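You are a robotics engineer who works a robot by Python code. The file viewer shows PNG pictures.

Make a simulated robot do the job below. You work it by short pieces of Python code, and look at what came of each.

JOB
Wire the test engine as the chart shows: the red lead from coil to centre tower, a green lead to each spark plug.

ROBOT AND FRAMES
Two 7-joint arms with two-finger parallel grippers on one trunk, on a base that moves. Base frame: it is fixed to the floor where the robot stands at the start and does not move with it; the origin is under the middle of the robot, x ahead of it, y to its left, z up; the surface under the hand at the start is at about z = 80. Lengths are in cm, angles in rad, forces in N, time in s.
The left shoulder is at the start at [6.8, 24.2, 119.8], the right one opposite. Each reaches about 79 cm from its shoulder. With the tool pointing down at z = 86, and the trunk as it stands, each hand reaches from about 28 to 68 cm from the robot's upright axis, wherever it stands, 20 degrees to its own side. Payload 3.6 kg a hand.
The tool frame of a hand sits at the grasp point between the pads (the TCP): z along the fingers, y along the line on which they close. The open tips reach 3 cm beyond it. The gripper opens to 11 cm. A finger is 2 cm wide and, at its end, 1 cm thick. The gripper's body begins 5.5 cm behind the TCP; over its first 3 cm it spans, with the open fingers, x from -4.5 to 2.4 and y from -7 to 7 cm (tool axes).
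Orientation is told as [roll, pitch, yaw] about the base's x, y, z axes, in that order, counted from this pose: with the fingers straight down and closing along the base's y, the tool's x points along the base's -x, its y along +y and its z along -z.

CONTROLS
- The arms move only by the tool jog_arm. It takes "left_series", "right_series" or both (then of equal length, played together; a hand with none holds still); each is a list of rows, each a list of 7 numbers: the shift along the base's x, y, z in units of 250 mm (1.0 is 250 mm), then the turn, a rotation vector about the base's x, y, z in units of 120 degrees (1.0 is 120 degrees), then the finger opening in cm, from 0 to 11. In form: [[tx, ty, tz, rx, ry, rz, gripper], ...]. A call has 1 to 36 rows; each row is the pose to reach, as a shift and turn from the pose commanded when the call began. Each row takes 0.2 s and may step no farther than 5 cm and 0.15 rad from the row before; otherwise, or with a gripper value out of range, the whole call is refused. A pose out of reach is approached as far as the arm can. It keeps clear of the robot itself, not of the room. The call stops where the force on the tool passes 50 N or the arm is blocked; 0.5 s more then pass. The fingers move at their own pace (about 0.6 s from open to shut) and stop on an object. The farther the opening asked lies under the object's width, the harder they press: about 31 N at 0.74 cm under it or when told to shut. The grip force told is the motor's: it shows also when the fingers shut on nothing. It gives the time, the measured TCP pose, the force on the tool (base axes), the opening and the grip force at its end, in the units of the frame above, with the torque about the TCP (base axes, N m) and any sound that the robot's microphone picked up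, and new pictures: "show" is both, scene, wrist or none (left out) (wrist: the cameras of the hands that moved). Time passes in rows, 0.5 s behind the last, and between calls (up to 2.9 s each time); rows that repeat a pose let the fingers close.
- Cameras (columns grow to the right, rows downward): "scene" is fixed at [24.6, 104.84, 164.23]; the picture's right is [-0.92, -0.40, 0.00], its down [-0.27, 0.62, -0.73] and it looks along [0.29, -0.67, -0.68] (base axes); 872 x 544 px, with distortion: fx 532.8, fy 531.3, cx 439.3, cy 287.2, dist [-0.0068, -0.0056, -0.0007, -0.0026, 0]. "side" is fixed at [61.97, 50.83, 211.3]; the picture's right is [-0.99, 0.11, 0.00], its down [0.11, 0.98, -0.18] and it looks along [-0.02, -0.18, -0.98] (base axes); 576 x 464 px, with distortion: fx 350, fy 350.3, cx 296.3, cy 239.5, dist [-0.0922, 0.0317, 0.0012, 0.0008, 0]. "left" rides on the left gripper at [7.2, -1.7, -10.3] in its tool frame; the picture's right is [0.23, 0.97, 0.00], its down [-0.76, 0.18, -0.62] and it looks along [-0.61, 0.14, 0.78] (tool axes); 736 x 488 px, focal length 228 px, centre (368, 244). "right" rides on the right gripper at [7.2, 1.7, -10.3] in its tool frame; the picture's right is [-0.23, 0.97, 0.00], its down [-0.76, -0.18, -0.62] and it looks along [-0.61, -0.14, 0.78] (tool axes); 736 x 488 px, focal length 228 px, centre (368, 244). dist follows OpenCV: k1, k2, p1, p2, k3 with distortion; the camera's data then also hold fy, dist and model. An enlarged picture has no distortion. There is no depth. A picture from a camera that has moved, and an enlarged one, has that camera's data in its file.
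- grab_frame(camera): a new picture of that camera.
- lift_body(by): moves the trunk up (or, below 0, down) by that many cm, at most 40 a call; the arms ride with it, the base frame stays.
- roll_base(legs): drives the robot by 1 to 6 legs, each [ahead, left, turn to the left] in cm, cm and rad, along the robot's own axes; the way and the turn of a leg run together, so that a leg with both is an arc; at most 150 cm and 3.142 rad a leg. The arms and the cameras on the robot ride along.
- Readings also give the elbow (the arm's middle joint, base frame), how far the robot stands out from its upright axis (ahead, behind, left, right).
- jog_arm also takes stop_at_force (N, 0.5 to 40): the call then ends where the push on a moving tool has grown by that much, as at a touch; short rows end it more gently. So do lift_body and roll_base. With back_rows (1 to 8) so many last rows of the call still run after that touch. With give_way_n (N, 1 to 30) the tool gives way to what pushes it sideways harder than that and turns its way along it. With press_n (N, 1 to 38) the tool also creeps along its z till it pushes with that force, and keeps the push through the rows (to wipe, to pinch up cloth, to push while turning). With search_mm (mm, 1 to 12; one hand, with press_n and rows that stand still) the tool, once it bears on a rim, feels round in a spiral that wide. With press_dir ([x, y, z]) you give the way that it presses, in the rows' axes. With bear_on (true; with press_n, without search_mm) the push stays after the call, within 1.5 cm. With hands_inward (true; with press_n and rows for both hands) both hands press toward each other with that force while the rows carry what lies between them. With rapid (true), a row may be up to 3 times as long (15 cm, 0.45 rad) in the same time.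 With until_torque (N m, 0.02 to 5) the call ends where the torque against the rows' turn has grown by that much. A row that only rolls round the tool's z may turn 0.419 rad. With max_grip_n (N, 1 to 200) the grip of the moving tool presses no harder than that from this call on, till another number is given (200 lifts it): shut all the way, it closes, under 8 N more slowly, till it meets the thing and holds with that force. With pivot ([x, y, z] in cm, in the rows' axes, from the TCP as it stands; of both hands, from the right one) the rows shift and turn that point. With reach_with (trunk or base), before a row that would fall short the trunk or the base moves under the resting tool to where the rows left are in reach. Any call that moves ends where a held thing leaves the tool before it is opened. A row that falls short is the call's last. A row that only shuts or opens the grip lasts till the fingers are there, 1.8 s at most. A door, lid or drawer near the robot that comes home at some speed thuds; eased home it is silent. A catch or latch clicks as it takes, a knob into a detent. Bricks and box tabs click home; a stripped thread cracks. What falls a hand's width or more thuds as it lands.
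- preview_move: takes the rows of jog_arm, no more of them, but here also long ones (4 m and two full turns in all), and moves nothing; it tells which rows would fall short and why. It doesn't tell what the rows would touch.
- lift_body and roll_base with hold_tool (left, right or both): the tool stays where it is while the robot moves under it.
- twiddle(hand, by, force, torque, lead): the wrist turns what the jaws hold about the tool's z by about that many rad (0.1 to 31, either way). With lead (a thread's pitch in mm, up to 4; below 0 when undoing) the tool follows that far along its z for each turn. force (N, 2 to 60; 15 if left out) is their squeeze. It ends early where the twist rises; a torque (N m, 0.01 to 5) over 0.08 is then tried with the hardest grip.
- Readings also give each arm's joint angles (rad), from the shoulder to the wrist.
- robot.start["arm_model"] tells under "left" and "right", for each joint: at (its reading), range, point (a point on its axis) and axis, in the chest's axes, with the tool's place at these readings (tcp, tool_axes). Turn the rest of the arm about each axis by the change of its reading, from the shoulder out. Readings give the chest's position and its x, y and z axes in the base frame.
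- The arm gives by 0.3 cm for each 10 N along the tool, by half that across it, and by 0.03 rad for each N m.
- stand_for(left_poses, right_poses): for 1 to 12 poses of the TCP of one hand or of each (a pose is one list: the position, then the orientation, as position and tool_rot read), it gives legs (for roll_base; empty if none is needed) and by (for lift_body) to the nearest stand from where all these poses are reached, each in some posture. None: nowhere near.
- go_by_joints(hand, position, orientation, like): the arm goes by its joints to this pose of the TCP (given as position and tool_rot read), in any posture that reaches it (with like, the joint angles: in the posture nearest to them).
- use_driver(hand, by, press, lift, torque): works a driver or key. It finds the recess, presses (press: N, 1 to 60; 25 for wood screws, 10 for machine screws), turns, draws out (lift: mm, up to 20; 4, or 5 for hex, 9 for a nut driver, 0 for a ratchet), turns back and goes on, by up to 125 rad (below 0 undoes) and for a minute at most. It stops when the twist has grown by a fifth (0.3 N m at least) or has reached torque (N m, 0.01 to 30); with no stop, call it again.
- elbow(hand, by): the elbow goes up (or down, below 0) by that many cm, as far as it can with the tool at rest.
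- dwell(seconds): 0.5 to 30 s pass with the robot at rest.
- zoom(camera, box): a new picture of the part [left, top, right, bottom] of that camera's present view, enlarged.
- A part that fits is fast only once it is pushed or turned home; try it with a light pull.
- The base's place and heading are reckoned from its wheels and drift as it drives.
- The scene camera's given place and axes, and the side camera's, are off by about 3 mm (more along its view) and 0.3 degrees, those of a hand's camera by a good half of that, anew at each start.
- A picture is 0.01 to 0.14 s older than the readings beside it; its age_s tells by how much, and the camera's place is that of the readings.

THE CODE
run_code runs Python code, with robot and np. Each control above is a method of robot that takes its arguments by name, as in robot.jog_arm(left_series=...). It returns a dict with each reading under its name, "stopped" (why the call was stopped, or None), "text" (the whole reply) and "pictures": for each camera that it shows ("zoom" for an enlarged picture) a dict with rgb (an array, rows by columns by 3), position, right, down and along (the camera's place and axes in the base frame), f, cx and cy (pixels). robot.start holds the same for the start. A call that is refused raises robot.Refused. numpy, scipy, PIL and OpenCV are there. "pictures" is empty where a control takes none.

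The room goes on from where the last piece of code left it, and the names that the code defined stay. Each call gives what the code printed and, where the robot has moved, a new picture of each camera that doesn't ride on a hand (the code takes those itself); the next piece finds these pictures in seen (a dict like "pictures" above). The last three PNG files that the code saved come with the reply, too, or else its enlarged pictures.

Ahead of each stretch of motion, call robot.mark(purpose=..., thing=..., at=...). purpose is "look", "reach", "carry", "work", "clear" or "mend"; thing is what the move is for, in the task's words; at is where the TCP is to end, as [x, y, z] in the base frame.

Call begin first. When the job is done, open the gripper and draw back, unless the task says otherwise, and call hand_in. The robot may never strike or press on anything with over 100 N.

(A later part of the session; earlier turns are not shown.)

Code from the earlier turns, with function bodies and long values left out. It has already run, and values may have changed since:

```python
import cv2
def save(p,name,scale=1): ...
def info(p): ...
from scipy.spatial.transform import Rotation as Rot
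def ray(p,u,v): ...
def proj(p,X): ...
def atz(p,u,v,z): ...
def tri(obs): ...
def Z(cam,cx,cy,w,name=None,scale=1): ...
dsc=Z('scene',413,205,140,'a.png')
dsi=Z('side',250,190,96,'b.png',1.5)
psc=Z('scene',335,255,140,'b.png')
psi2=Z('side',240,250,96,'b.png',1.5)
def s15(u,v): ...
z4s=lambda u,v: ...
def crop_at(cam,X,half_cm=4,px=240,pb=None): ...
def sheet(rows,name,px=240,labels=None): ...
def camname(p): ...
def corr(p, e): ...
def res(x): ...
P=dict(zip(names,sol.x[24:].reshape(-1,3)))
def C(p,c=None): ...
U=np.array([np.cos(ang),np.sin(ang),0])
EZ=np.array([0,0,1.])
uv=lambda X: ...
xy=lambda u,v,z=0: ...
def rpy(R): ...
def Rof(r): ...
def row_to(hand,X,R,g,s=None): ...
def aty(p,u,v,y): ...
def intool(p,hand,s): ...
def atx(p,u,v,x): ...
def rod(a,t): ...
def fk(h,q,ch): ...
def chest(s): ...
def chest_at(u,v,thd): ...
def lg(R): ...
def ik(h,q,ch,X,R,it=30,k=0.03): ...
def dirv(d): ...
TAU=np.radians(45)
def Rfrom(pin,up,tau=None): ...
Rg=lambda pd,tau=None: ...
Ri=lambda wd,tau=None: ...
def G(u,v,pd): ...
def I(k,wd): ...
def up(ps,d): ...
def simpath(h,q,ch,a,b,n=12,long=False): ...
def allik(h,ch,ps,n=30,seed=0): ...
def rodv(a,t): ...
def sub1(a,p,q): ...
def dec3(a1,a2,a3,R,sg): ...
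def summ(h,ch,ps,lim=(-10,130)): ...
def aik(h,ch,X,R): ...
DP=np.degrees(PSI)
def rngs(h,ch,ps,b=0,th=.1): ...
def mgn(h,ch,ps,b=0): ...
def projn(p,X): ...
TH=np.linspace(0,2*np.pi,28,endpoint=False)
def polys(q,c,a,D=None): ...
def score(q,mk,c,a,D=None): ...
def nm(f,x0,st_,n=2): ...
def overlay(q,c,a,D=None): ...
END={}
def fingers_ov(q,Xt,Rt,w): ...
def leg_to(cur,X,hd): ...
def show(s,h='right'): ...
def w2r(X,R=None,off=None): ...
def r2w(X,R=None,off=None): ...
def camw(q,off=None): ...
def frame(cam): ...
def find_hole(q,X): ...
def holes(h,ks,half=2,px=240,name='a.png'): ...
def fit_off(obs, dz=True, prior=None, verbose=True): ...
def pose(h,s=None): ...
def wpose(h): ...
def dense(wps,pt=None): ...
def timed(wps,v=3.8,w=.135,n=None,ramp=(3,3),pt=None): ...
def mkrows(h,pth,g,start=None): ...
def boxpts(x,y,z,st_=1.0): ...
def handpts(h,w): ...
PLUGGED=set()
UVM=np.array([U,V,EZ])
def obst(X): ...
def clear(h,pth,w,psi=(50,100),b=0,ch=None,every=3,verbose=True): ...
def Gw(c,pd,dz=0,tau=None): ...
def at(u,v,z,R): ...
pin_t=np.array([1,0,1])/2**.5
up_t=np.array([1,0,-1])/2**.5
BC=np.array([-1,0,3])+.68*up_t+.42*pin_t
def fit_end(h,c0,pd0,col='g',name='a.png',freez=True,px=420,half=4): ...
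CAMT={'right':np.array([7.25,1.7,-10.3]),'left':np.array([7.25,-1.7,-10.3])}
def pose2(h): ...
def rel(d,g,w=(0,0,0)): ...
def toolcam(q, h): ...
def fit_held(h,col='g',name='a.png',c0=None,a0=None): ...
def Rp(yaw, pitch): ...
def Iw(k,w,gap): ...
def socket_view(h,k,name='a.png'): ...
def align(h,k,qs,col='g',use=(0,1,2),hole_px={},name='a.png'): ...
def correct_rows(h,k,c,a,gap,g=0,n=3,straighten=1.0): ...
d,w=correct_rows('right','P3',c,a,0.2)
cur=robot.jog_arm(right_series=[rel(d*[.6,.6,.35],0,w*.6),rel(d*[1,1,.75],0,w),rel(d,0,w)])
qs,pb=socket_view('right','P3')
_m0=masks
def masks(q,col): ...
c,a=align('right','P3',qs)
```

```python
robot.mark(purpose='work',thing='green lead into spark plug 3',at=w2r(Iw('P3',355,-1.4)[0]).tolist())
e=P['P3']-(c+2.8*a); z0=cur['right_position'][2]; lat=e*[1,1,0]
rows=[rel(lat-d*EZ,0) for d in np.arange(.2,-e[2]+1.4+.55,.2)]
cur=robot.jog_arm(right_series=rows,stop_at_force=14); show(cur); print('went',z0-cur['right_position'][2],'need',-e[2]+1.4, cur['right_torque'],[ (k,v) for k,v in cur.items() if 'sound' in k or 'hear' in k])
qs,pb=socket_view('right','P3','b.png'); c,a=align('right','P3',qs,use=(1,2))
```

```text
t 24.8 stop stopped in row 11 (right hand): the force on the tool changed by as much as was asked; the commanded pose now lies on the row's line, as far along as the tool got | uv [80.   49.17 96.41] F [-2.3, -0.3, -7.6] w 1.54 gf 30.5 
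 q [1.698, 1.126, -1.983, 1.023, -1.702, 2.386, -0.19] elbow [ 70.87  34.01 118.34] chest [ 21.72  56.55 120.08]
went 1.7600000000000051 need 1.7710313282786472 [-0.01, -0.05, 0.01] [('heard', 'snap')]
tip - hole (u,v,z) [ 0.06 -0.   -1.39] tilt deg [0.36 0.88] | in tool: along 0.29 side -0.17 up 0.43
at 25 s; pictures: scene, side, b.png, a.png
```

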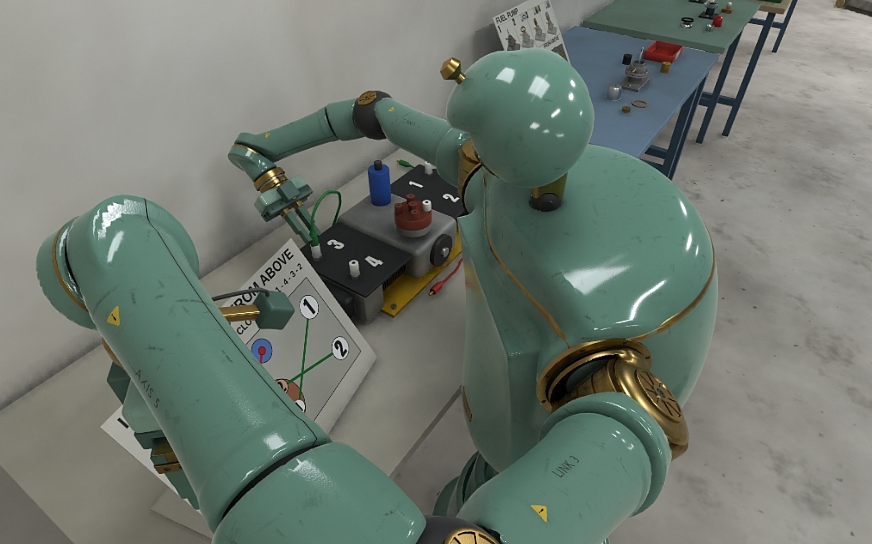

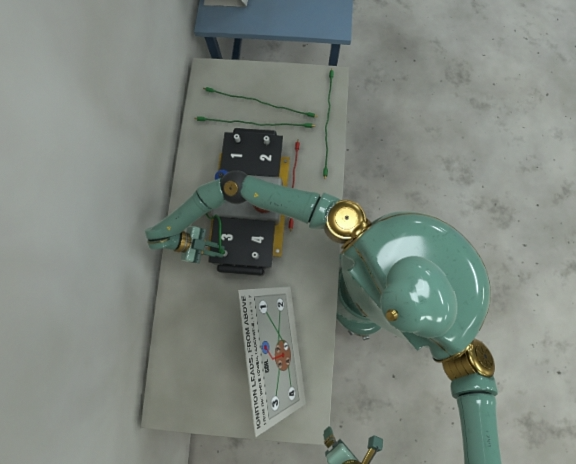

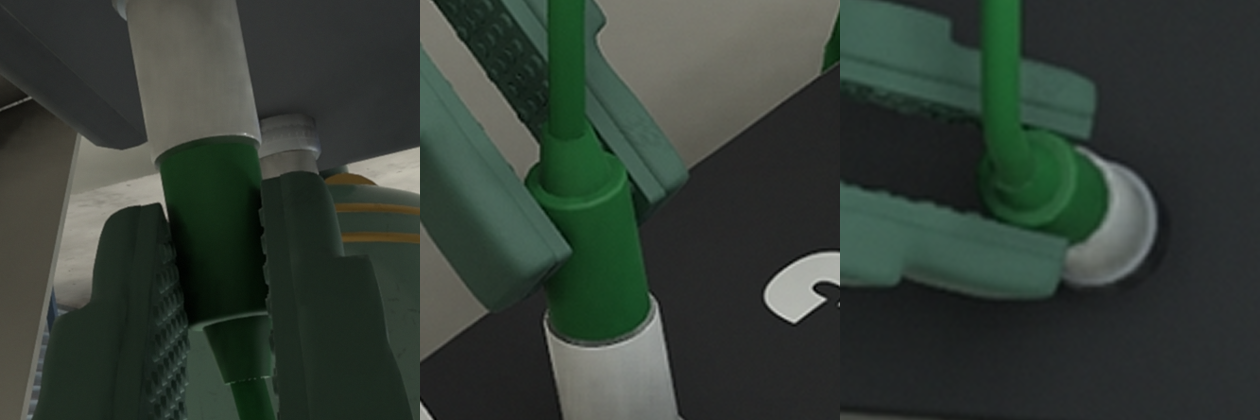

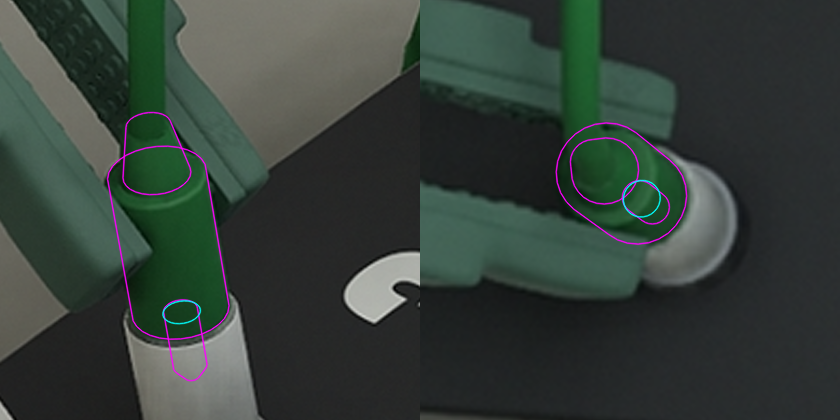

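```python
PLUGGED.add('P3')
t=Z('side',205,200,96,'a.png',1.8); tC=C(t,'side')
for v in (20,24,28): print(v,[proj(tC,xy(u,v,81))*1.8 for u in(88,92)])
save(frame('right'),'b.png'); save(frame('left'),'c.png')
```

```text
20 [array([585.91, 276.18]), array([479.2 , 268.41])]
24 [array([573.15, 379.31]), array([465.89, 371.46])]
28 [array([560.24, 483.51]), array([452.44, 475.57])]
at 25 s; pictures: a.png, b.png, c.png
```

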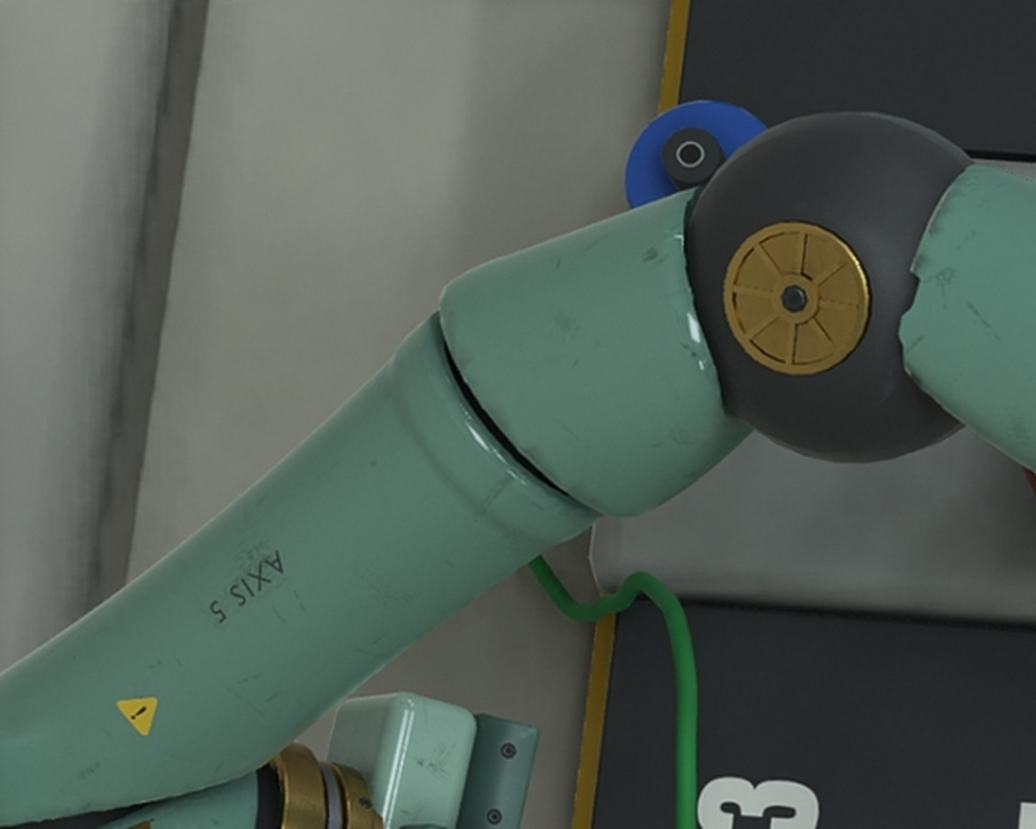

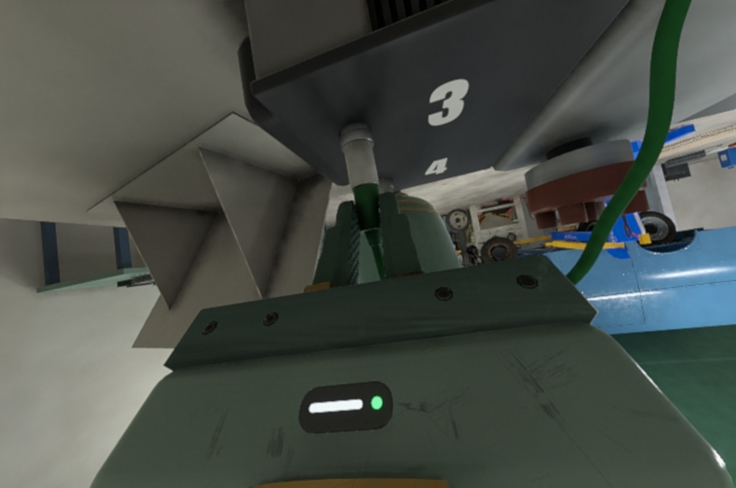

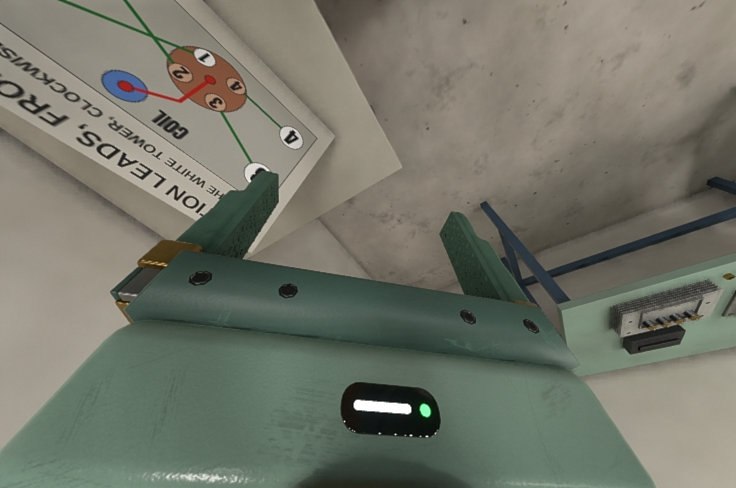

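```python
s0=pose2('right'); back=(s0[0]-3.5*s0[1][:,2],s0[1])
pth=timed([s0,back,at(87,41,99,Rp(325,58)),at(91.5,27,97,Rp(285,25))])
clear('right',pth,3.2); rows=[rel([0,0,0],3.2)]+mkrows('right',pth,3.2,s0); r=robot.preview_move(right_series=rows)['text']; print(r)
if 'every row' in r:
    robot.mark(purpose='reach',thing='other end of the green lead of spark plug 3',at=w2r(xy(91,28,83)).tolist())
    cur=robot.jog_arm(right_series=rows); show(cur)
    t=Z('side',215,205,130,'a.png',1.6); pb=frame('right'); save(pb,'b.png',1.4)
```

```text
0 [80. 47. 98.] d=56.1 psi 48..88(44) best 64 mg 0.44 q [ 1.77  1.08 -2.11  0.95 -1.66  2.42 -0.27] el [ 70.  33. 120.]
3 [ 85.  45. 101.] d=57.2 psi 52..96(48) best 68 mg 0.46 q [ 1.87  1.1  -2.1   0.83 -1.74  2.37 -0.16] el [ 70.  32. 121.]
6 [ 87.  42. 102.] d=53.2 psi 68..116(52) best 88 mg 0.75 q [ 1.75  1.35 -1.65  1.17 -1.98  2.11  0.41] el [ 68.  25. 120.]
9 [ 89.  37. 102.] d=49.8 psi 84..116(36) best 92 mg 0.70 q [ 1.5   1.51 -1.33  1.39 -2.16  1.95  0.82] el [ 65.  21. 120.]
12 [ 90.  32. 101.] d=49.2 psi 88..132(28) best 92 mg 0.42 q [ 0.63  1.53 -0.48  1.42 -2.44  1.98  1.09] el [ 64.  20. 119.]
15 [ 91.  28. 100.] d=50.3 psi 84..136(32) best 88 mg 0.30 q [ 1.18  1.54 -1.1   1.36 -2.56  1.99  1.25] el [ 64.  20. 119.]
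16 rows {'fing': (0.6, 'P3', 0), 'body': (7.4, 'wall', 15), 'cam': (4.0, 'wall', 3), 'wrist': (-0.8, 'wall', 2), 'fore': (1.2, 'wall', 2)}
every row is in reach
t 29.8 stop None | uv [92.36 30.46 99.91] F [0.4, -0.3, -0.2] w 3.23 gf 0.1 
 q [1.848, 1.545, -1.787, 1.367, -2.531, 1.979, 1.264] elbow [ 65.43  21.99 119.77] chest [ 21.71  56.53 120.1 ]
at 30 s; pictures: scene, side, a.png, b.png
```

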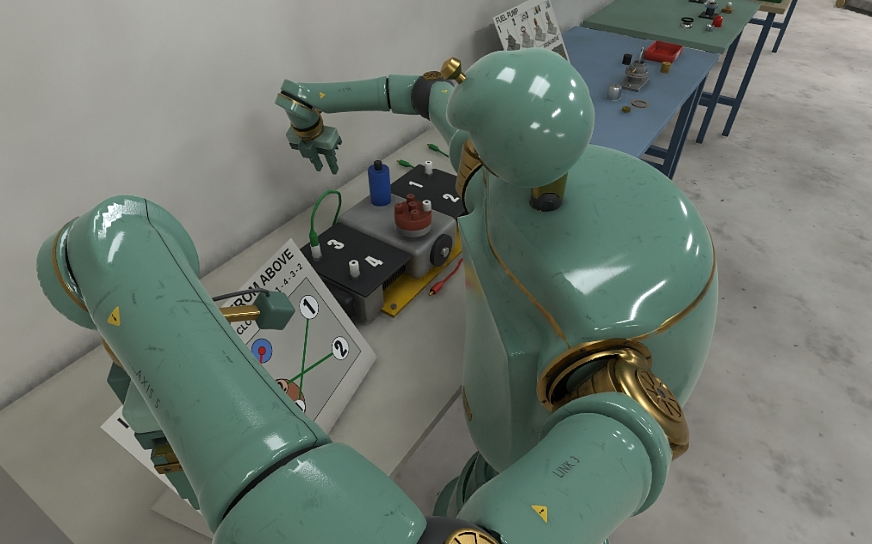

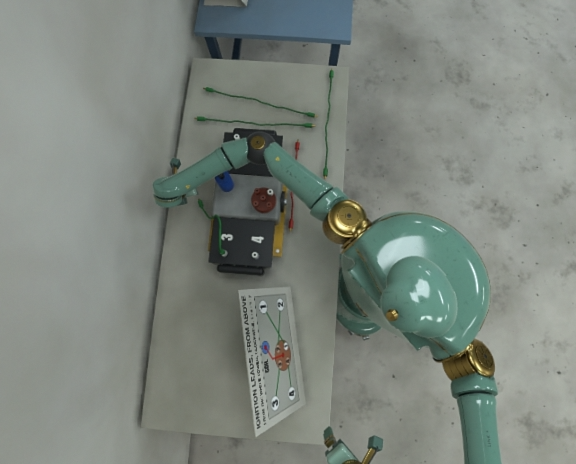

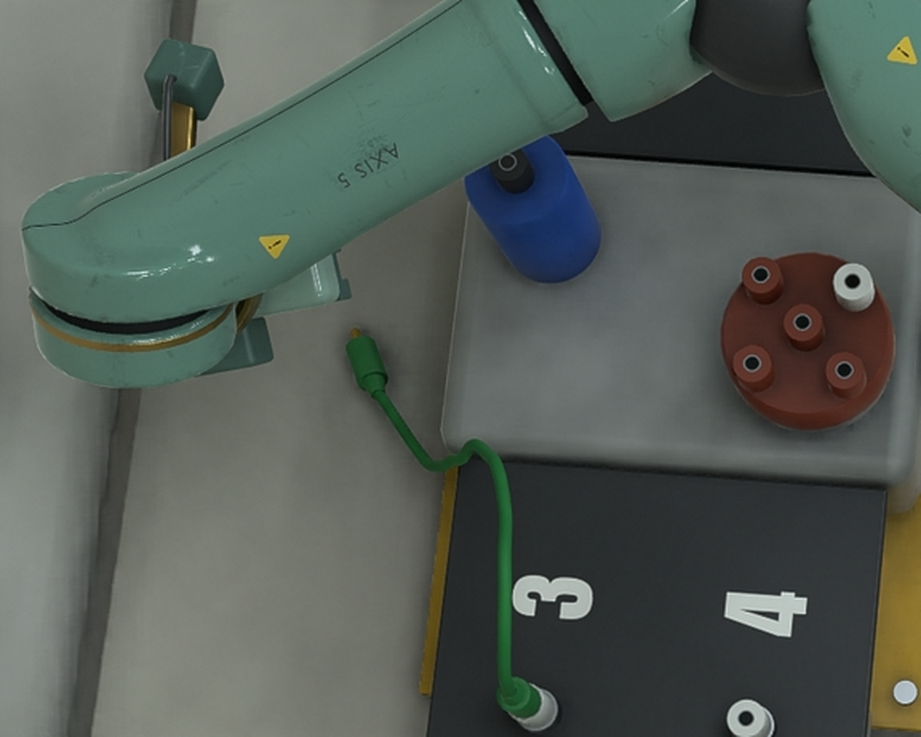

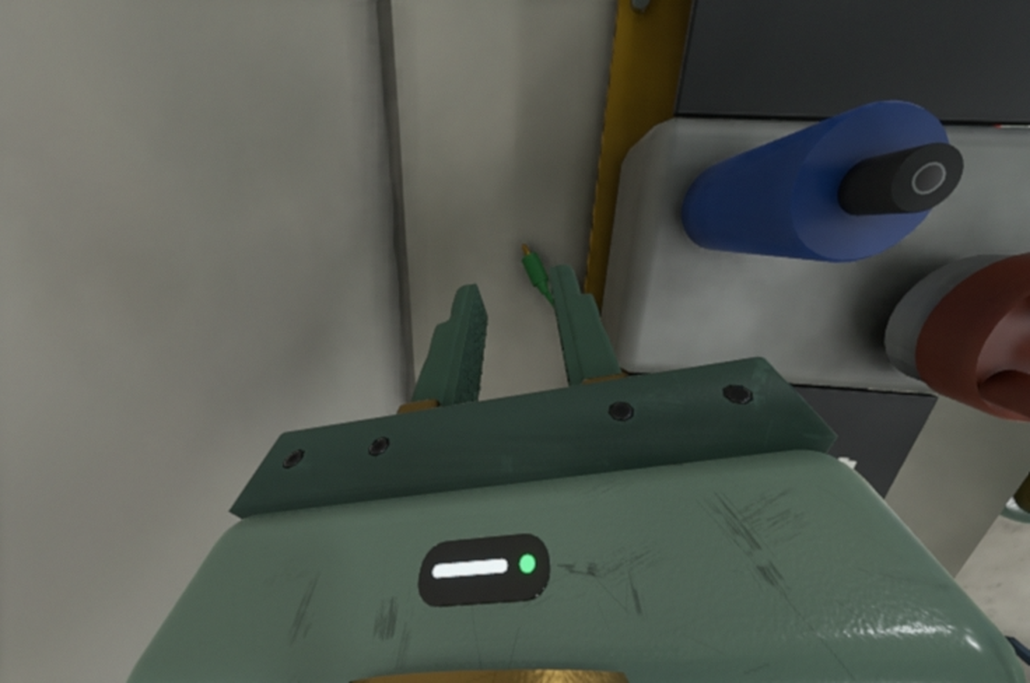

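```python
def axv(yaw,pit): return np.cos(np.radians(pit))*dirv(yaw)-np.sin(np.radians(pit))*EZ
def fit_free(c0,yaw0,pit0,cams_,col='g',name='a.png',half=4,px=360):
    qs=[]
    for cm in cams_:
        if cm in('left','right'): qs.append(camw(C(crop_at(cm,w2r(c0),half,px,frame(cm)))))
        else: qs.append(C(crop_at(cm,c0,half,px)))
    mk=[masks(q,col) for q in qs]
    x=nm(lambda x:-sum(score(q,m,x[:3],axv(*x[3:])) for q,m in zip(qs,mk)),[*c0,yaw0,pit0],[.4,.4,.3,8,8],3)
    sheet([[overlay(q,x[:3],axv(*x[3:])) for q in qs]],name,px); print('boot',uv(x[:3]),'yaw %.1f pitch %.1f'%tuple(x[3:])); return x[:3],x[3],x[4]
tC=C(t,'side'); c0=atz(tC,367/1.6,358/1.6,81.1); print(uv(c0))
c,yw,pt_=fit_free(c0,298,0,['side','right'])
pw=camw(C(pb))
print(proj(pw,P['CO'])*1.4)
print('block edge',[uv(atz(tC,u/1.6,v/1.6,90)) for u,v in((441,425),(462,230))],[uv(atz(pw,u/1.4,v/1.4,89.5)) for u,v in((607,300),(622,175))])
print('plate',[uv(atz(pw,u/1.4,v/1.4,81)) for u,v in((587,280),(612,50))])
print('table edge',uv(atz(pw,400/1.4,150/1.4,80.2)), 'wall foot',uv(atz(pw,387/1.4,150/1.4,0)))
print('coil base',tri([(C(dsc),237,279),(C(dsi),*s15(230,365))]), uv(aty(C(dsc),237,279,P['CO'][1]+2.2)))
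print('block corner',uv(tri([(C(psc),448,62),(C(psi2),*s15(180,40))])[0]))
```

```text
[91.13 26.98 81.1 ]
boot [91.08 27.3  81.18] yaw 300.3 pitch 23.2
[932.27 184.85]
block edge [array([84.16, 32.61, 90.  ]), array([84.3 , 22.08, 90.  ])] [array([85.84, 28.15, 89.5 ]), array([86.01, 20.28, 89.5 ])]
plate [array([86.09, 27.96, 81.  ]), array([86.28, 10.34, 81.  ])]
table edge [103.91  17.48  80.2 ] wall foot [141.08   1.46   0.  ]
coil base (array([82.07,  8.73, 89.69]), [0.68, 0.68]) [78.05 24.01 90.15]
block corner [84.29 33.33 88.57]
at 30 s; pictures: a.png
```

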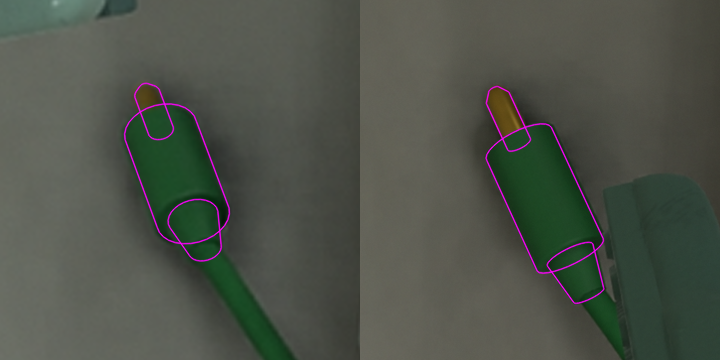

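```python
def setgrip(taud=45,depth=.68,behind=None):
    global TAU,pin_t,up_t,BC
    TAU=np.radians(taud); pin_t=np.array([np.cos(TAU),0,np.sin(TAU)]); up_t=np.array([np.sin(TAU),0,-np.cos(TAU)])
    if behind is None: behind=2*np.cos(TAU)+.35-1.4
    BC=np.array([-1,0,3])+depth*up_t+behind*pin_t
def Gf(c,yaw,pit,roll=0):
    R=rod(axv(yaw,pit),np.radians(roll))@Rp(yaw,pit); return c-R@BC,R
_ob=obst
def obst(X):
    o=_ob(X); p=X@UVM.T; d=np.maximum(np.array([59.7,17,80])-p,p-np.array([84.4,34.1,90.2])); o['block']=np.linalg.norm(np.maximum(d,0),axis=1)+np.minimum(d.max(1),0); return o
def clear(h,pth,w,psi=(50,100),b=0,ch=None,every=3,verbose=True):
    ch=ch or r2w(*chest(cur)); f,bd,cm=handpts(h,w); worst={}
    for i,(X,R) in enumerate(pth):
        parts=dict(fing=(X+f@R.T,0),body=(X+bd@R.T,0),cam=(X+cm@R.T,2.1),wrist=(X+np.array([[0,0,-19.]])@R.T,5.8))
        r=aik(h,ch,X,R)
        if r is not None:
            el=r['el'][(DP>=psi[0])&(DP<=psi[1])][::2]; parts['fore']=(np.vstack([el+(r['w']-el)*s for s in np.linspace(0,1,10)]),5)
        for n,(pts,rad) in parts.items():
            for k,d in obst(pts).items():
                if n not in worst or d.min()-rad<worst[n][0]: worst[n]=(round(float(d.min()-rad),2),k,i)
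        if verbose and(i%every==0 or i==len(pth)-1): print(i,uv(X).round(0),rngs(h,ch,(X,R),b,.03))
    print(len(pth),'rows',worst); return min(v[0]+(.7 if n=='fing' else 0) for n,v in worst.items())>.65
c=atz(tC,*proj(tC,c),81.48); print(uv(c))
for tau in(45,38):
  for roll in(-12,-8,0,8):
    setgrip(tau,.9); g=Gf(c,yw,pt_,roll); print(tau,roll,uv(g[0]-19*g[1][:,2])); clear('right',[g],3.0)
```

```text
[90.98 27.38 81.48]
45 -12 [ 89.67  35.96 101.28]
0 [91. 28. 84.] d=53.5 psi 48..148(72) best 64 mg 0.63 q [ 1.35  1.33 -1.79  1.15 -2.23  1.45  1.25] el [ 67.  25. 116.]
1 rows {'fing': (0.14, 'table', 0), 'body': (0.31, 'block', 0), 'cam': (8.53, 'wall', 0), 'wrist': (6.61, 'block', 0), 'fore': (3.04, 'coil', 0)}
45 -8 [ 88.79  35.36 101.45]
0 [91. 28. 84.] d=52.7 psi 48..148(72) best 64 mg 0.63 q [ 1.35  1.37 -1.79  1.21 -2.23  1.39  1.35] el [ 67.  24. 116.]
1 rows {'fing': (0.28, 'table', 0), 'body': (-0.1, 'block', 0), 'cam': (8.61, 'coil', 0), 'wrist': (6.34, 'block', 0), 'fore': (2.63, 'coil', 0)}
45 0 [ 86.97  34.23 101.59]
0 [91. 28. 84.] d=51.1 psi 56..148(60) best 64 mg 0.61 q [ 1.3   1.44 -1.75  1.32 -2.25  1.28  1.54] el [ 66.  22. 117.]
1 rows {'fing': (0.6, 'table', 0), 'body': (-0.86, 'block', 0), 'cam': (6.49, 'coil', 0), 'wrist': (5.88, 'block', 0), 'fore': (2.01, 'coil', 0)}
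45 8 [ 85.1   33.21 101.45]
0 [90. 28. 84.] d=49.5 psi 56..148(56) best 64 mg 0.55 q [ 1.09  1.5  -1.55  1.41 -2.31  1.17  1.74] el [ 64.  20. 117.]
1 rows {'fing': (0.28, 'table', 0), 'body': (-1.56, 'block', 0), 'cam': (4.41, 'coil', 0), 'wrist': (4.35, 'coil', 0), 'fore': (1.34, 'coil', 0)}
38 -12 [ 91.19  34.05 102.04]
0 [91. 28. 84.] d=54.8 psi 48..148(72) best 64 mg 0.79 q [ 1.34  1.32 -1.77  1.05 -2.07  1.44  1.11] el [ 67.  25. 116.]
1 rows {'fing': (0.2, 'table', 0), 'body': (0.91, 'block', 0), 'cam': (7.53, 'wall', 0), 'wrist': (7.01, 'wall', 0), 'fore': (2.79, 'coil', 0)}
38 -8 [ 90.22  33.38 102.23]
0 [91. 28. 84.] d=53.9 psi 48..148(72) best 64 mg 0.80 q [ 1.34  1.37 -1.77  1.12 -2.06  1.37  1.2 ] el [ 67.  24. 116.]
1 rows {'fing': (0.35, 'table', 0), 'body': (0.48, 'block', 0), 'cam': (8.49, 'wall', 0), 'wrist': (7.55, 'coil', 0), 'fore': (2.12, 'coil', 0)}
38 0 [ 88.21  32.13 102.38]
0 [91. 28. 84.] d=52.2 psi 56..148(64) best 64 mg 0.80 q [ 1.29  1.45 -1.72  1.24 -2.07  1.23  1.4 ] el [ 65.  22. 117.]
1 rows {'fing': (0.66, 'table', 0), 'body': (-0.41, 'block', 0), 'cam': (7.21, 'coil', 0), 'wrist': (5.39, 'coil', 0), 'fore': (1.33, 'coil', 0)}
38 8 [ 86.12  30.99 102.23]
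0 [90. 28. 84.] d=50.5 psi 59..148(56) best 64 mg 0.76 q [ 0.95  1.52 -1.39  1.35 -2.1   1.09  1.59] el [ 64.  20. 117.]
1 rows {'fing': (0.35, 'table', 0), 'body': (-1.21, 'block', 0), 'cam': (5.2, 'coil', 0), 'wrist': (3.27, 'coil', 0), 'fore': (0.4, 'coil', 0)}
at 30 s; pictures: none, as the robot has not moved
```

```python
setgrip(40,.85); g=Gf(c,yw,pt_,-13)
s0=pose2('right'); pre=(g[0]+3.5*EZ+.4*U,g[1])
pth=timed([s0,pre]); ok=clear('right',pth,3.2); rows=mkrows('right',pth,3.2,s0); r=robot.preview_move(right_series=rows)['text']; print(r)
if ok and 'every row' in r:
    cur=robot.jog_arm(right_series=rows); show(cur)
    c1,yw1,pt1=fit_free(c,yw,pt_,['right'],px=500); pb=frame('right'); save(pb,'b.png',1.4)
```

```text
0 [91. 28. 99.] d=50.7 psi 84..140(36) best 84 mg 0.38 q [ 1.97  1.52 -1.96  1.34 -2.48  1.93  1.26] el [ 65.  20. 120.]
3 [91. 28. 91.] d=52.9 psi 59..148(68) best 72 mg 0.61 q [ 1.58  1.42 -1.82  1.2  -2.25  1.65  1.15] el [ 66.  23. 118.]
5 [91. 28. 87.] d=54.0 psi 52..148(72) best 68 mg 0.68 q [ 1.46  1.36 -1.8   1.12 -2.18  1.57  1.07] el [ 67.  24. 117.]
6 rows {'fing': (3.67, 'table', 5), 'body': (3.19, 'block', 5), 'cam': (7.16, 'wall', 5), 'wrist': (6.79, 'wall', 5), 'fore': (4.36, 'coil', 5)}
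every row is in reach
t 31.4 stop None | uv [92.16 31.15 87.27] F [0.3, -0.3, 0.2] w 3.23 gf 0.0 
 q [1.627, 1.361, -2.014, 1.154, -2.124, 1.525, 1.119] elbow [ 68.38  26.82 117.91] chest [ 21.87  56.5  120.04]
boot [90.83 27.39 81.69] yaw 300.5 pitch 23.6
at 31 s; pictures: scene, side, a.png, b.png
```

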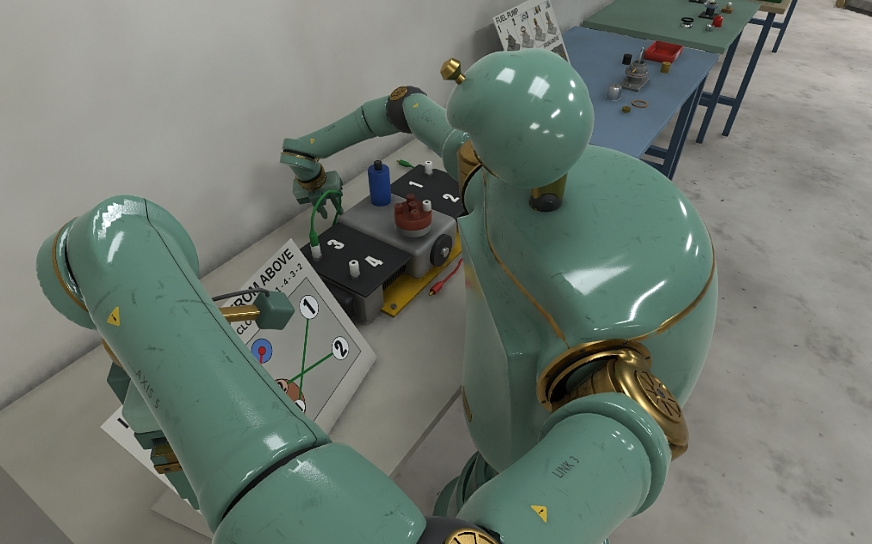

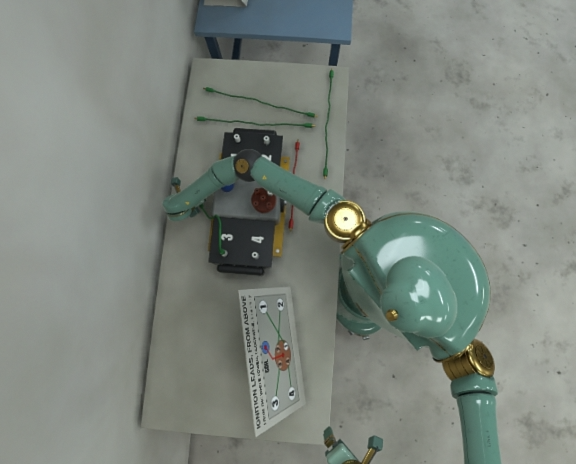

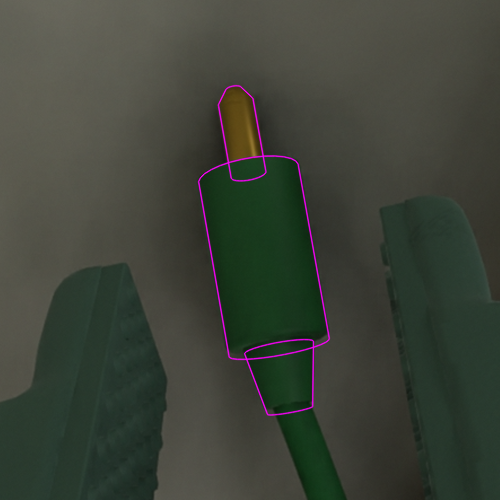

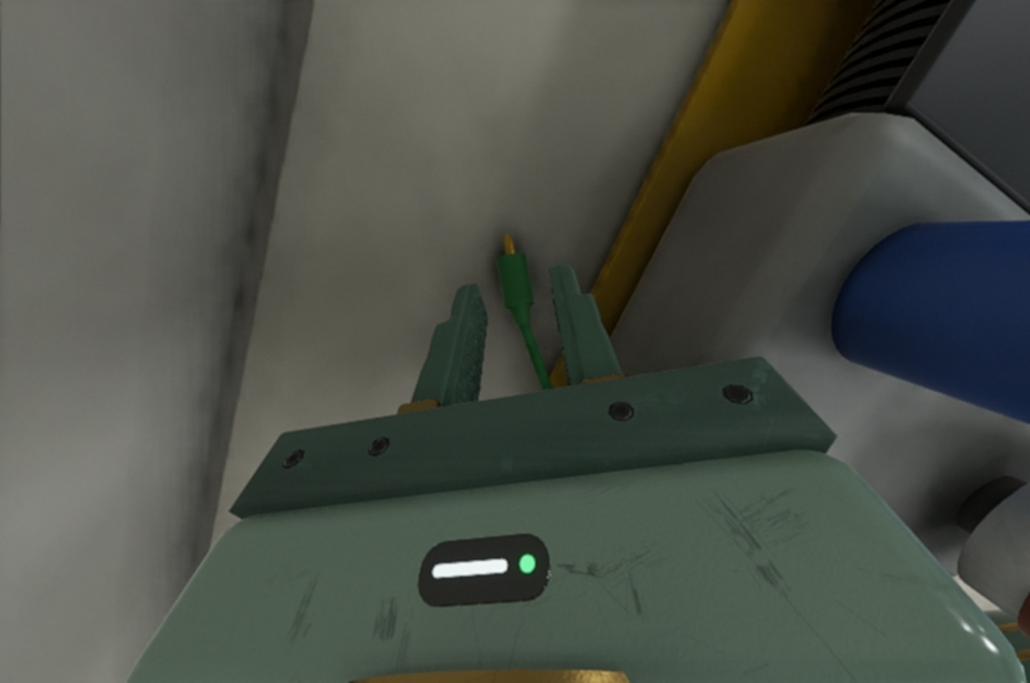

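```python
def on_ray(h,c,z):
    o=camw(C(frame(h)))['position']; return o+(c-o)*(z-o[2])/(c[2]-o[2])
def posec(h):
    X,R=pose(h); p=frame(h); return r2w(p['position']-R@CAMT[h],R)
c2=on_ray('right',c1,81.52); g=Gf(c2,yw1,pt1,-13); s0=posec('right'); s0[0][2]=pose2('right')[0][2]
pth=timed([s0,g],v=1.0,ramp=(1,2)); print(len(pth),uv(c2)); clear('right',[g],2.8)
cur=robot.jog_arm(right_series=mkrows('right',pth,2.8,s0),stop_at_force=4); show(cur); print(uv(pose2('right')[0]),uv(g[0]))
if not cur['stopped']:
    cur=robot.jog_arm(right_series=[rel([0,0,0],0)]); show(cur)
hc,ha=fit_held('right')
```

```text
4 [90.8  27.41 81.52]
0 [91. 28. 84.] d=54.4 psi 48..148(72) best 64 mg 0.75 q [ 1.36  1.33 -1.79  1.09 -2.11  1.46  1.13] el [ 67.  25. 116.]
1 rows {'fing': (0.26, 'table', 0), 'body': (0.71, 'block', 0), 'cam': (7.67, 'wall', 0), 'wrist': (7.32, 'wall', 0), 'fore': (2.9, 'coil', 0)}
t 33.2 stop None | uv [91.73 30.84 83.95] F [0.2, -0.3, 1.1] w 2.82 gf 0.0 
 q [1.515, 1.323, -2.004, 1.093, -2.023, 1.408, 1.145] elbow [ 68.54  27.59 116.53] chest [ 21.87  56.5  120.04]
[90.79 28.04 84.1 ] [90.85 28.24 84.05]
t 33.8 stop None | uv [91.82 30.8  83.92] F [0.2, -0.7, -0.6] w 1.51 gf 31.2 
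 q [1.515, 1.321, -2.002, 1.087, -2.021, 1.408, 1.141] elbow [ 68.68  27.54 116.34] chest [ 21.88  56.5  120.04]
held: along -0.06 side 0.01 up 0.07 | yaw -0.6 pitch 0.4 deg
at 34 s; pictures: scene, side, a.png
```

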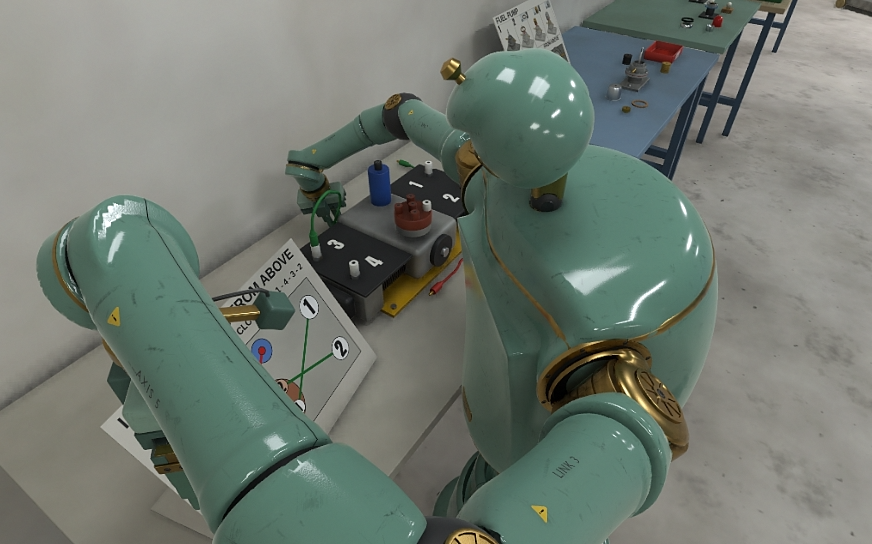

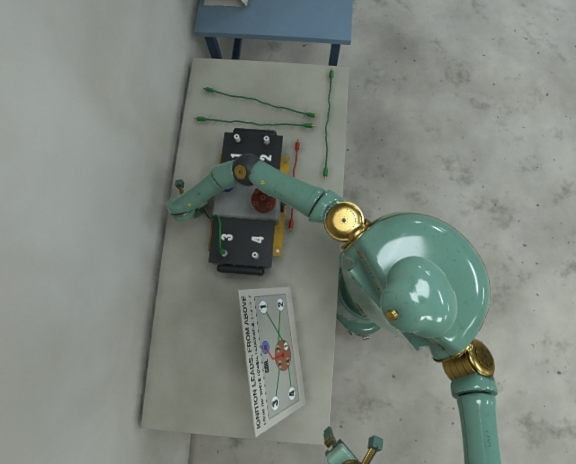

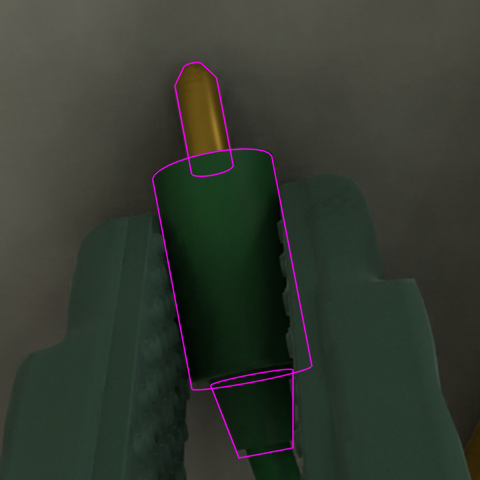

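```python
def keyposes():
    return dict(T3=Iw('T3',225,0),A_near=Gw(*END['A_near']),P2=Iw('P2',205,0),A_far=Gf(xy(80,-17,81.5),-25,23),T2=Iw('T2',200,0),R_r=Gw(*END['R_r']),TC=Iw('TC',185,0),CO=Iw('CO',270,0),B_near=Gw(*END['B_near']),P1=Iw('P1',240,0),B_far=Gw(*END['B_far']),T1=Iw('T1',200,0),C_l=Gw(*END['C_l']),T4=Iw('T4',170,0),P4=Iw('P4',190,0))
setgrip(45)
for stand in((12,15,25),(13,22,22),(10,20,30)):
    ch=chest_at(*stand); print(stand)
    for n,ps in keyposes().items(): print('  ',n,rngs('right',ch,ps,0,.03))
setgrip(40,.85)
```

```text
(12, 15, 25)
   T3 d=36.6 psi 40..96(60) best 56 mg 0.27 q [ 2.18  0.52 -2.28  2.03 -2.59  0.88 -1.75] el [ 58.  -5. 131.]
   A_near d=45.8 psi 100..104(8) best 104 mg 0.17 q [-0.01  1.03 -0.07  1.61 -2.68  2.62  2.83] el [ 40. -28. 103.]
   P2 d=25.7 none
   A_far d=48.9 psi 52..108(60) best 68 mg 0.58 q [ 1.49  1.27 -1.89  1.44 -2.28  1.04  1.02] el [ 51. -26. 116.]
   T2 d=34.8 psi 36..128(52) best 52 mg 0.23 q [ 2.23  0.43 -2.3   2.11 -2.63  1.3  -1.48] el [ 57.  -3. 133.]
   R_r d=40.9 psi 48..80(36) best 68 mg 0.37 q [ 1.55  0.6  -2.18  1.85 -2.48  2.13  2.63] el [ 59.  -7. 114.]
   TC d=37.5 psi 24..124(72) best 52 mg 0.32 q [ 2.17  0.23 -2.2   1.99 -2.54  1.59 -1.39] el [ 56.   4. 132.]
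   CO d=52.3 psi 48..148(104) best 112 mg 1.08 q [ 1.39  0.77 -1.03  1.24 -1.76  1.44  1.93] el [ 58. -12. 114.]
   B_near d=45.3 psi 100..104(8) best 104 mg 0.14 q [ 0.29  1.03 -0.44  1.64 -2.67  2.61  2.86] el [ 44. -25. 103.]
   P1 d=42.7 psi 68..148(84) best 124 mg 0.66 q [ 0.41  0.97 -0.07  1.76 -2.2   1.38  2.33] el [ 46. -24. 104.]
   B_far d=57.5 psi 36..128(96) best 64 mg 0.63 q [ 1.36  0.85 -1.88  0.81 -2.23  0.41  0.92] el [ 57. -15. 111.]
   T1 d=31.8 psi 32..148(60) best 48 mg 0.22 q [ 2.28  0.34 -2.32  2.23 -2.64  1.37 -1.34] el [ 56.  -0. 135.]
   C_l d=27.8 psi 52..148(84) best 76 mg 0.13 q [ 0.15  1.31 -1.01  2.38 -2.69  0.47 -0.07] el [ 42. -30. 110.]
   T4 d=41.9 psi 16..96(60) best 52 mg 0.43 q [ 2.12  0.05 -2.13  1.8  -2.43  1.81 -1.35] el [ 54.   9. 131.]
   P4 d=54.1 psi 36..148(80) best 68 mg 0.20 q [ 1.76 -0.2  -1.97  1.1  -2.61  1.54 -1.81] el [ 52.  17. 120.]
(13, 22, 22)
   T3 d=33.0 psi 48..104(60) best 64 mg 0.22 q [ 2.14  0.73 -2.22  2.18 -2.65  0.94 -1.91] el [ 57.  -7. 129.]
   A_near d=47.9 psi 76..100(28) best 92 mg 0.23 q [-0.02  1.17 -0.16  1.5  -2.5   2.46  2.77] el [ 40. -24. 107.]
   P2 d=26.1 psi 84..112(32) best 92 mg 0.07 q [-0.63  1.33  0.49  2.44 -2.79  1.11 -2.55] el [ 38. -27. 114.]
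   A_far d=50.5 psi 52..112(64) best 68 mg 0.68 q [ 1.41  1.31 -1.81  1.35 -2.18  0.97  0.84] el [ 49. -21. 116.]
   T2 d=30.7 psi 44..148(44) best 52 mg 0.14 q [ 2.29  0.55 -2.39  2.27 -2.72  1.27 -1.46] el [ 56.  -2. 133.]
   R_r d=38.3 psi 52..72(24) best 64 mg 0.30 q [ 1.59  0.72 -2.27  1.96 -2.55  2.08  2.63] el [ 58.  -6. 115.]
   TC d=32.7 psi 28..119(64) best 48 mg 0.26 q [ 2.27  0.31 -2.3   2.19 -2.58  1.51 -1.28] el [ 56.   5. 134.]
   CO d=51.4 psi 52..148(100) best 108 mg 1.17 q [ 1.4   0.87 -1.09  1.29 -1.66  1.45  1.83] el [ 57. -10. 115.]
   B_near d=46.3 psi 84..100(20) best 96 mg 0.24 q [ 0.26  1.13 -0.45  1.58 -2.62  2.55  2.74] el [ 43. -22. 106.]
   P1 d=43.9 psi 72..148(80) best 119 mg 0.81 q [ 0.33  1.05  0.    1.71 -2.04  1.37  2.18] el [ 44. -21. 105.]
   B_far d=58.3 psi 32..148(120) best 64 mg 0.67 q [ 1.32  0.87 -1.83  0.71 -1.87  0.33  0.52] el [ 56. -11. 111.]
   T1 d=27.3 psi 40..148(52) best 116 mg 0.12 q [ 1.09  0.67 -1.09  2.4   2.73  2.35 -2.71] el [ 55.  -6. 106.]
   C_l d=28.5 psi 52..148(100) best 52 mg 0.16 q [ 0.35  1.52 -1.31  2.35 -2.5   0.17 -0.14] el [ 42. -26. 116.]
   T4 d=36.5 psi 16..92(60) best 52 mg 0.37 q [ 2.17  0.16 -2.16  2.04 -2.49  1.81 -1.27] el [ 56.  11. 132.]
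   P4 d=48.7 psi 24..148(92) best 132 mg 0.34 q [ 1.11 -0.07 -1.12  1.45  2.48  2.15 -2.62] el [ 51.  16. 104.]
(10, 20, 30)
   T3 d=33.2 psi 56..104(52) best 68 mg 0.23 q [ 2.13  0.9  -2.22  2.17 -2.64  0.97 -2.  ] el [ 57.  -7. 127.]
   A_near d=48.3 psi 76..100(28) best 92 mg 0.26 q [-0.3   1.13  0.16  1.48 -2.51  2.47  2.74] el [ 40. -24. 107.]
   P2 d=26.5 psi 88..112(28) best 92 mg 0.08 q [-0.92  1.22  0.8   2.43 -2.77  1.1  -2.56] el [ 37. -27. 114.]
   A_far d=51.0 psi 56..112(60) best 64 mg 0.72 q [ 1.41  1.42 -1.84  1.32 -2.11  0.91  0.85] el [ 49. -20. 117.]
   T2 d=30.8 psi 52..148(32) best 56 mg 0.12 q [ 2.31  0.72 -2.43  2.26 -2.74  1.31 -1.53] el [ 56.  -3. 132.]
   R_r d=38.4 psi 52..72(24) best 64 mg 0.30 q [ 1.57  0.87 -2.24  1.95 -2.56  2.08  2.61] el [ 58.  -6. 115.]
   TC d=32.7 psi 40..119(48) best 112 mg 0.25 q [ 1.21  0.65 -1.15  2.19  2.54  2.61 -2.66] el [ 57.  -0. 108.]
   CO d=51.8 psi 56..148(96) best 96 mg 1.20 q [ 1.56  1.05 -1.37  1.27 -1.41  1.32  1.81] el [ 56. -11. 118.]
   B_near d=46.7 psi 80..100(24) best 96 mg 0.23 q [-0.02  1.12 -0.13  1.56 -2.63  2.56  2.71] el [ 43. -21. 106.]
   P1 d=44.3 psi 80..148(72) best 119 mg 0.83 q [ 0.1   1.06  0.28  1.68 -2.04  1.37  2.16] el [ 44. -20. 105.]
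   B_far d=58.7 psi 32..148(120) best 56 mg 0.62 q [ 1.32  0.96 -1.92  0.65 -1.61  0.27  0.42] el [ 56.  -9. 111.]
   T1 d=27.4 psi 48..148(44) best 119 mg 0.12 q [ 0.94  0.76 -0.88  2.4   2.67  2.38 -2.81] el [ 54.  -5. 104.]
   C_l d=28.8 psi 52..148(100) best 68 mg 0.17 q [-0.96  1.18  0.14  2.34 -2.01  0.44 -0.87] el [ 35. -27. 112.]
   T4 d=36.5 psi 28..92(48) best 52 mg 0.34 q [ 2.19  0.29 -2.23  2.04 -2.49  1.8  -1.27] el [ 56.  11. 132.]
   P4 d=48.6 psi 28..148(88) best 132 mg 0.37 q [ 1.11  0.06 -1.04  1.46  2.49  2.15 -2.63] el [ 51.  16. 104.]
at 34 s; pictures: none, as the robot has not moved
```

```python
s0=pose2('right'); X,R=s0
pth=timed([s0,(X+5*EZ+.7*U,R),at(89,31,100,Rp(298,35)),at(78,33,107,Rp(290,65)),at(68.5,30.6,104.5,Rp(281,88)),Iw('T3',280,1.2)],v=3.2)
ok=clear('right',pth,1.6,verbose=False); rows=mkrows('right',pth,0,s0); r=robot.preview_move(right_series=rows)['text']; print(ok,r)
q=np.array(cur['right_joint angles']); ch=r2w(*chest(cur))
for i,ps in enumerate(pth):
    q,e,pts=ik('right',q,ch,*ps,it=14,k=.003)
    if i%2==0: print(i,q,round(e,2),uv(pts[3]))
```

```text
17 rows {'fing': (1.46, 'table', 0), 'body': (1.21, 'block', 0), 'cam': (6.9, 'wall', 2), 'wrist': (6.51, 'wall', 2), 'fore': (3.2, 'coil', 0)}
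True every row is in reach
0 [ 1.54  1.33 -2.    1.09 -2.04  1.44  1.12] 0.0 [ 67.66  25.26 117.11]
2 [ 1.7   1.39 -1.99  1.16 -2.17  1.63  1.03] 0.0 [ 66.93  23.68 118.73]
4 [ 1.88  1.5  -1.93  1.3  -2.29  1.83  1.  ] 0.0 [ 65.17  20.94 119.79]
6 [ 2.01  1.6  -1.82  1.44 -2.35  2.01  1.02] 0.0 [ 63.24  18.54 119.81]
8 [ 2.09  1.71 -1.71  1.55 -2.3   2.19  1.01] 0.0 [ 61.03  16.32 119.05]
10 [ 2.16  1.85 -1.65  1.64 -2.16  2.32  1.03] 0.0 [ 57.9   13.92 117.25]
12 [ 2.26  2.09 -1.67  1.77 -1.99  2.31  1.09] 0.0 [ 52.23  11.47 112.98]
14 [ 2.33  2.36 -1.69  1.88 -1.88  2.3   1.1 ] 0.0 [ 45.35  11.   107.9 ]
16 [ 2.35  2.45 -1.75  1.89 -1.88  2.25  1.06] 0.0 [ 43.    11.36 106.32]
at 34 s; pictures: scene, side
```

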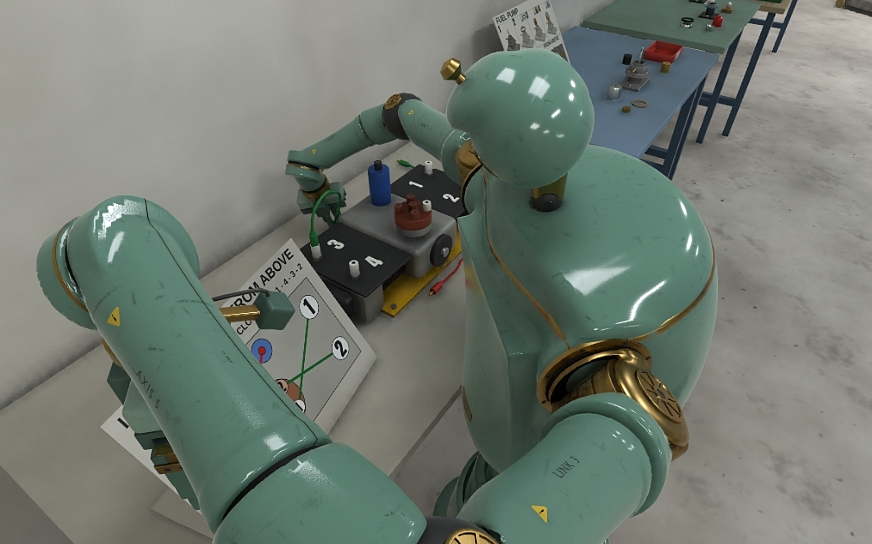

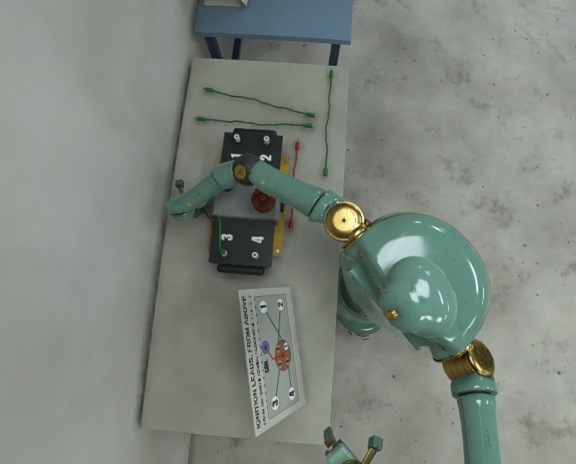

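```python
pth=timed([s0,(X+5*EZ+.7*U,R),at(89.5,30,103,Rp(298,33)),at(78,30.5,109,Rp(290,62)),at(68.5,30.3,105,Rp(283,88)),Iw('T3',282,1.0)],v=3.2)
ok=clear('right',pth,1.6,verbose=False); rows=mkrows('right',pth,0,s0); r=robot.preview_move(right_series=mkrows('right',pth+[Iw('T3',282,-2.2)],0,s0))['text']; print(ok,r)
if ok and 'every row' in r:
    robot.mark(purpose='carry',thing='green lead of spark plug 3 to tower 3',at=w2r(Iw('T3',282,0)[0]).tolist())
    cur=robot.jog_arm(right_series=rows); show(cur)
    hc,ha=fit_held('right',name=None)
    qs,pb=socket_view('right','T3','b.png'); c,a=align('right','T3',qs)
```

```text
18 rows {'fing': (1.48, 'table', 0), 'body': (1.21, 'block', 0), 'cam': (6.89, 'wall', 2), 'wrist': (6.5, 'wall', 2), 'fore': (3.2, 'coil', 0)}
True every row is in reach
t 38.0 stop None | uv [ 68.58  30.58 103.18] F [0.7, -0.1, 0.6] w 1.52 gf 31.7 
 q [2.403, 2.443, -1.761, 1.88, -1.972, 2.358, 0.995] elbow [ 44.94  13.88 105.23] chest [ 21.77  56.49 120.05]
held: along 0.13 side 0.00 up -0.28 | yaw 1.2 pitch -14.3 deg
 cam 0 hole [214.6 146. ] shift [ 0.23 -0.02 -0.09]
tip - hole (u,v,z) [-0.21  1.1   0.78] tilt deg [-4.88 13.59] | in tool: along 0.25 side -0.29 up -0.36
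at 38 s; pictures: scene, side, b.png, a.png
```

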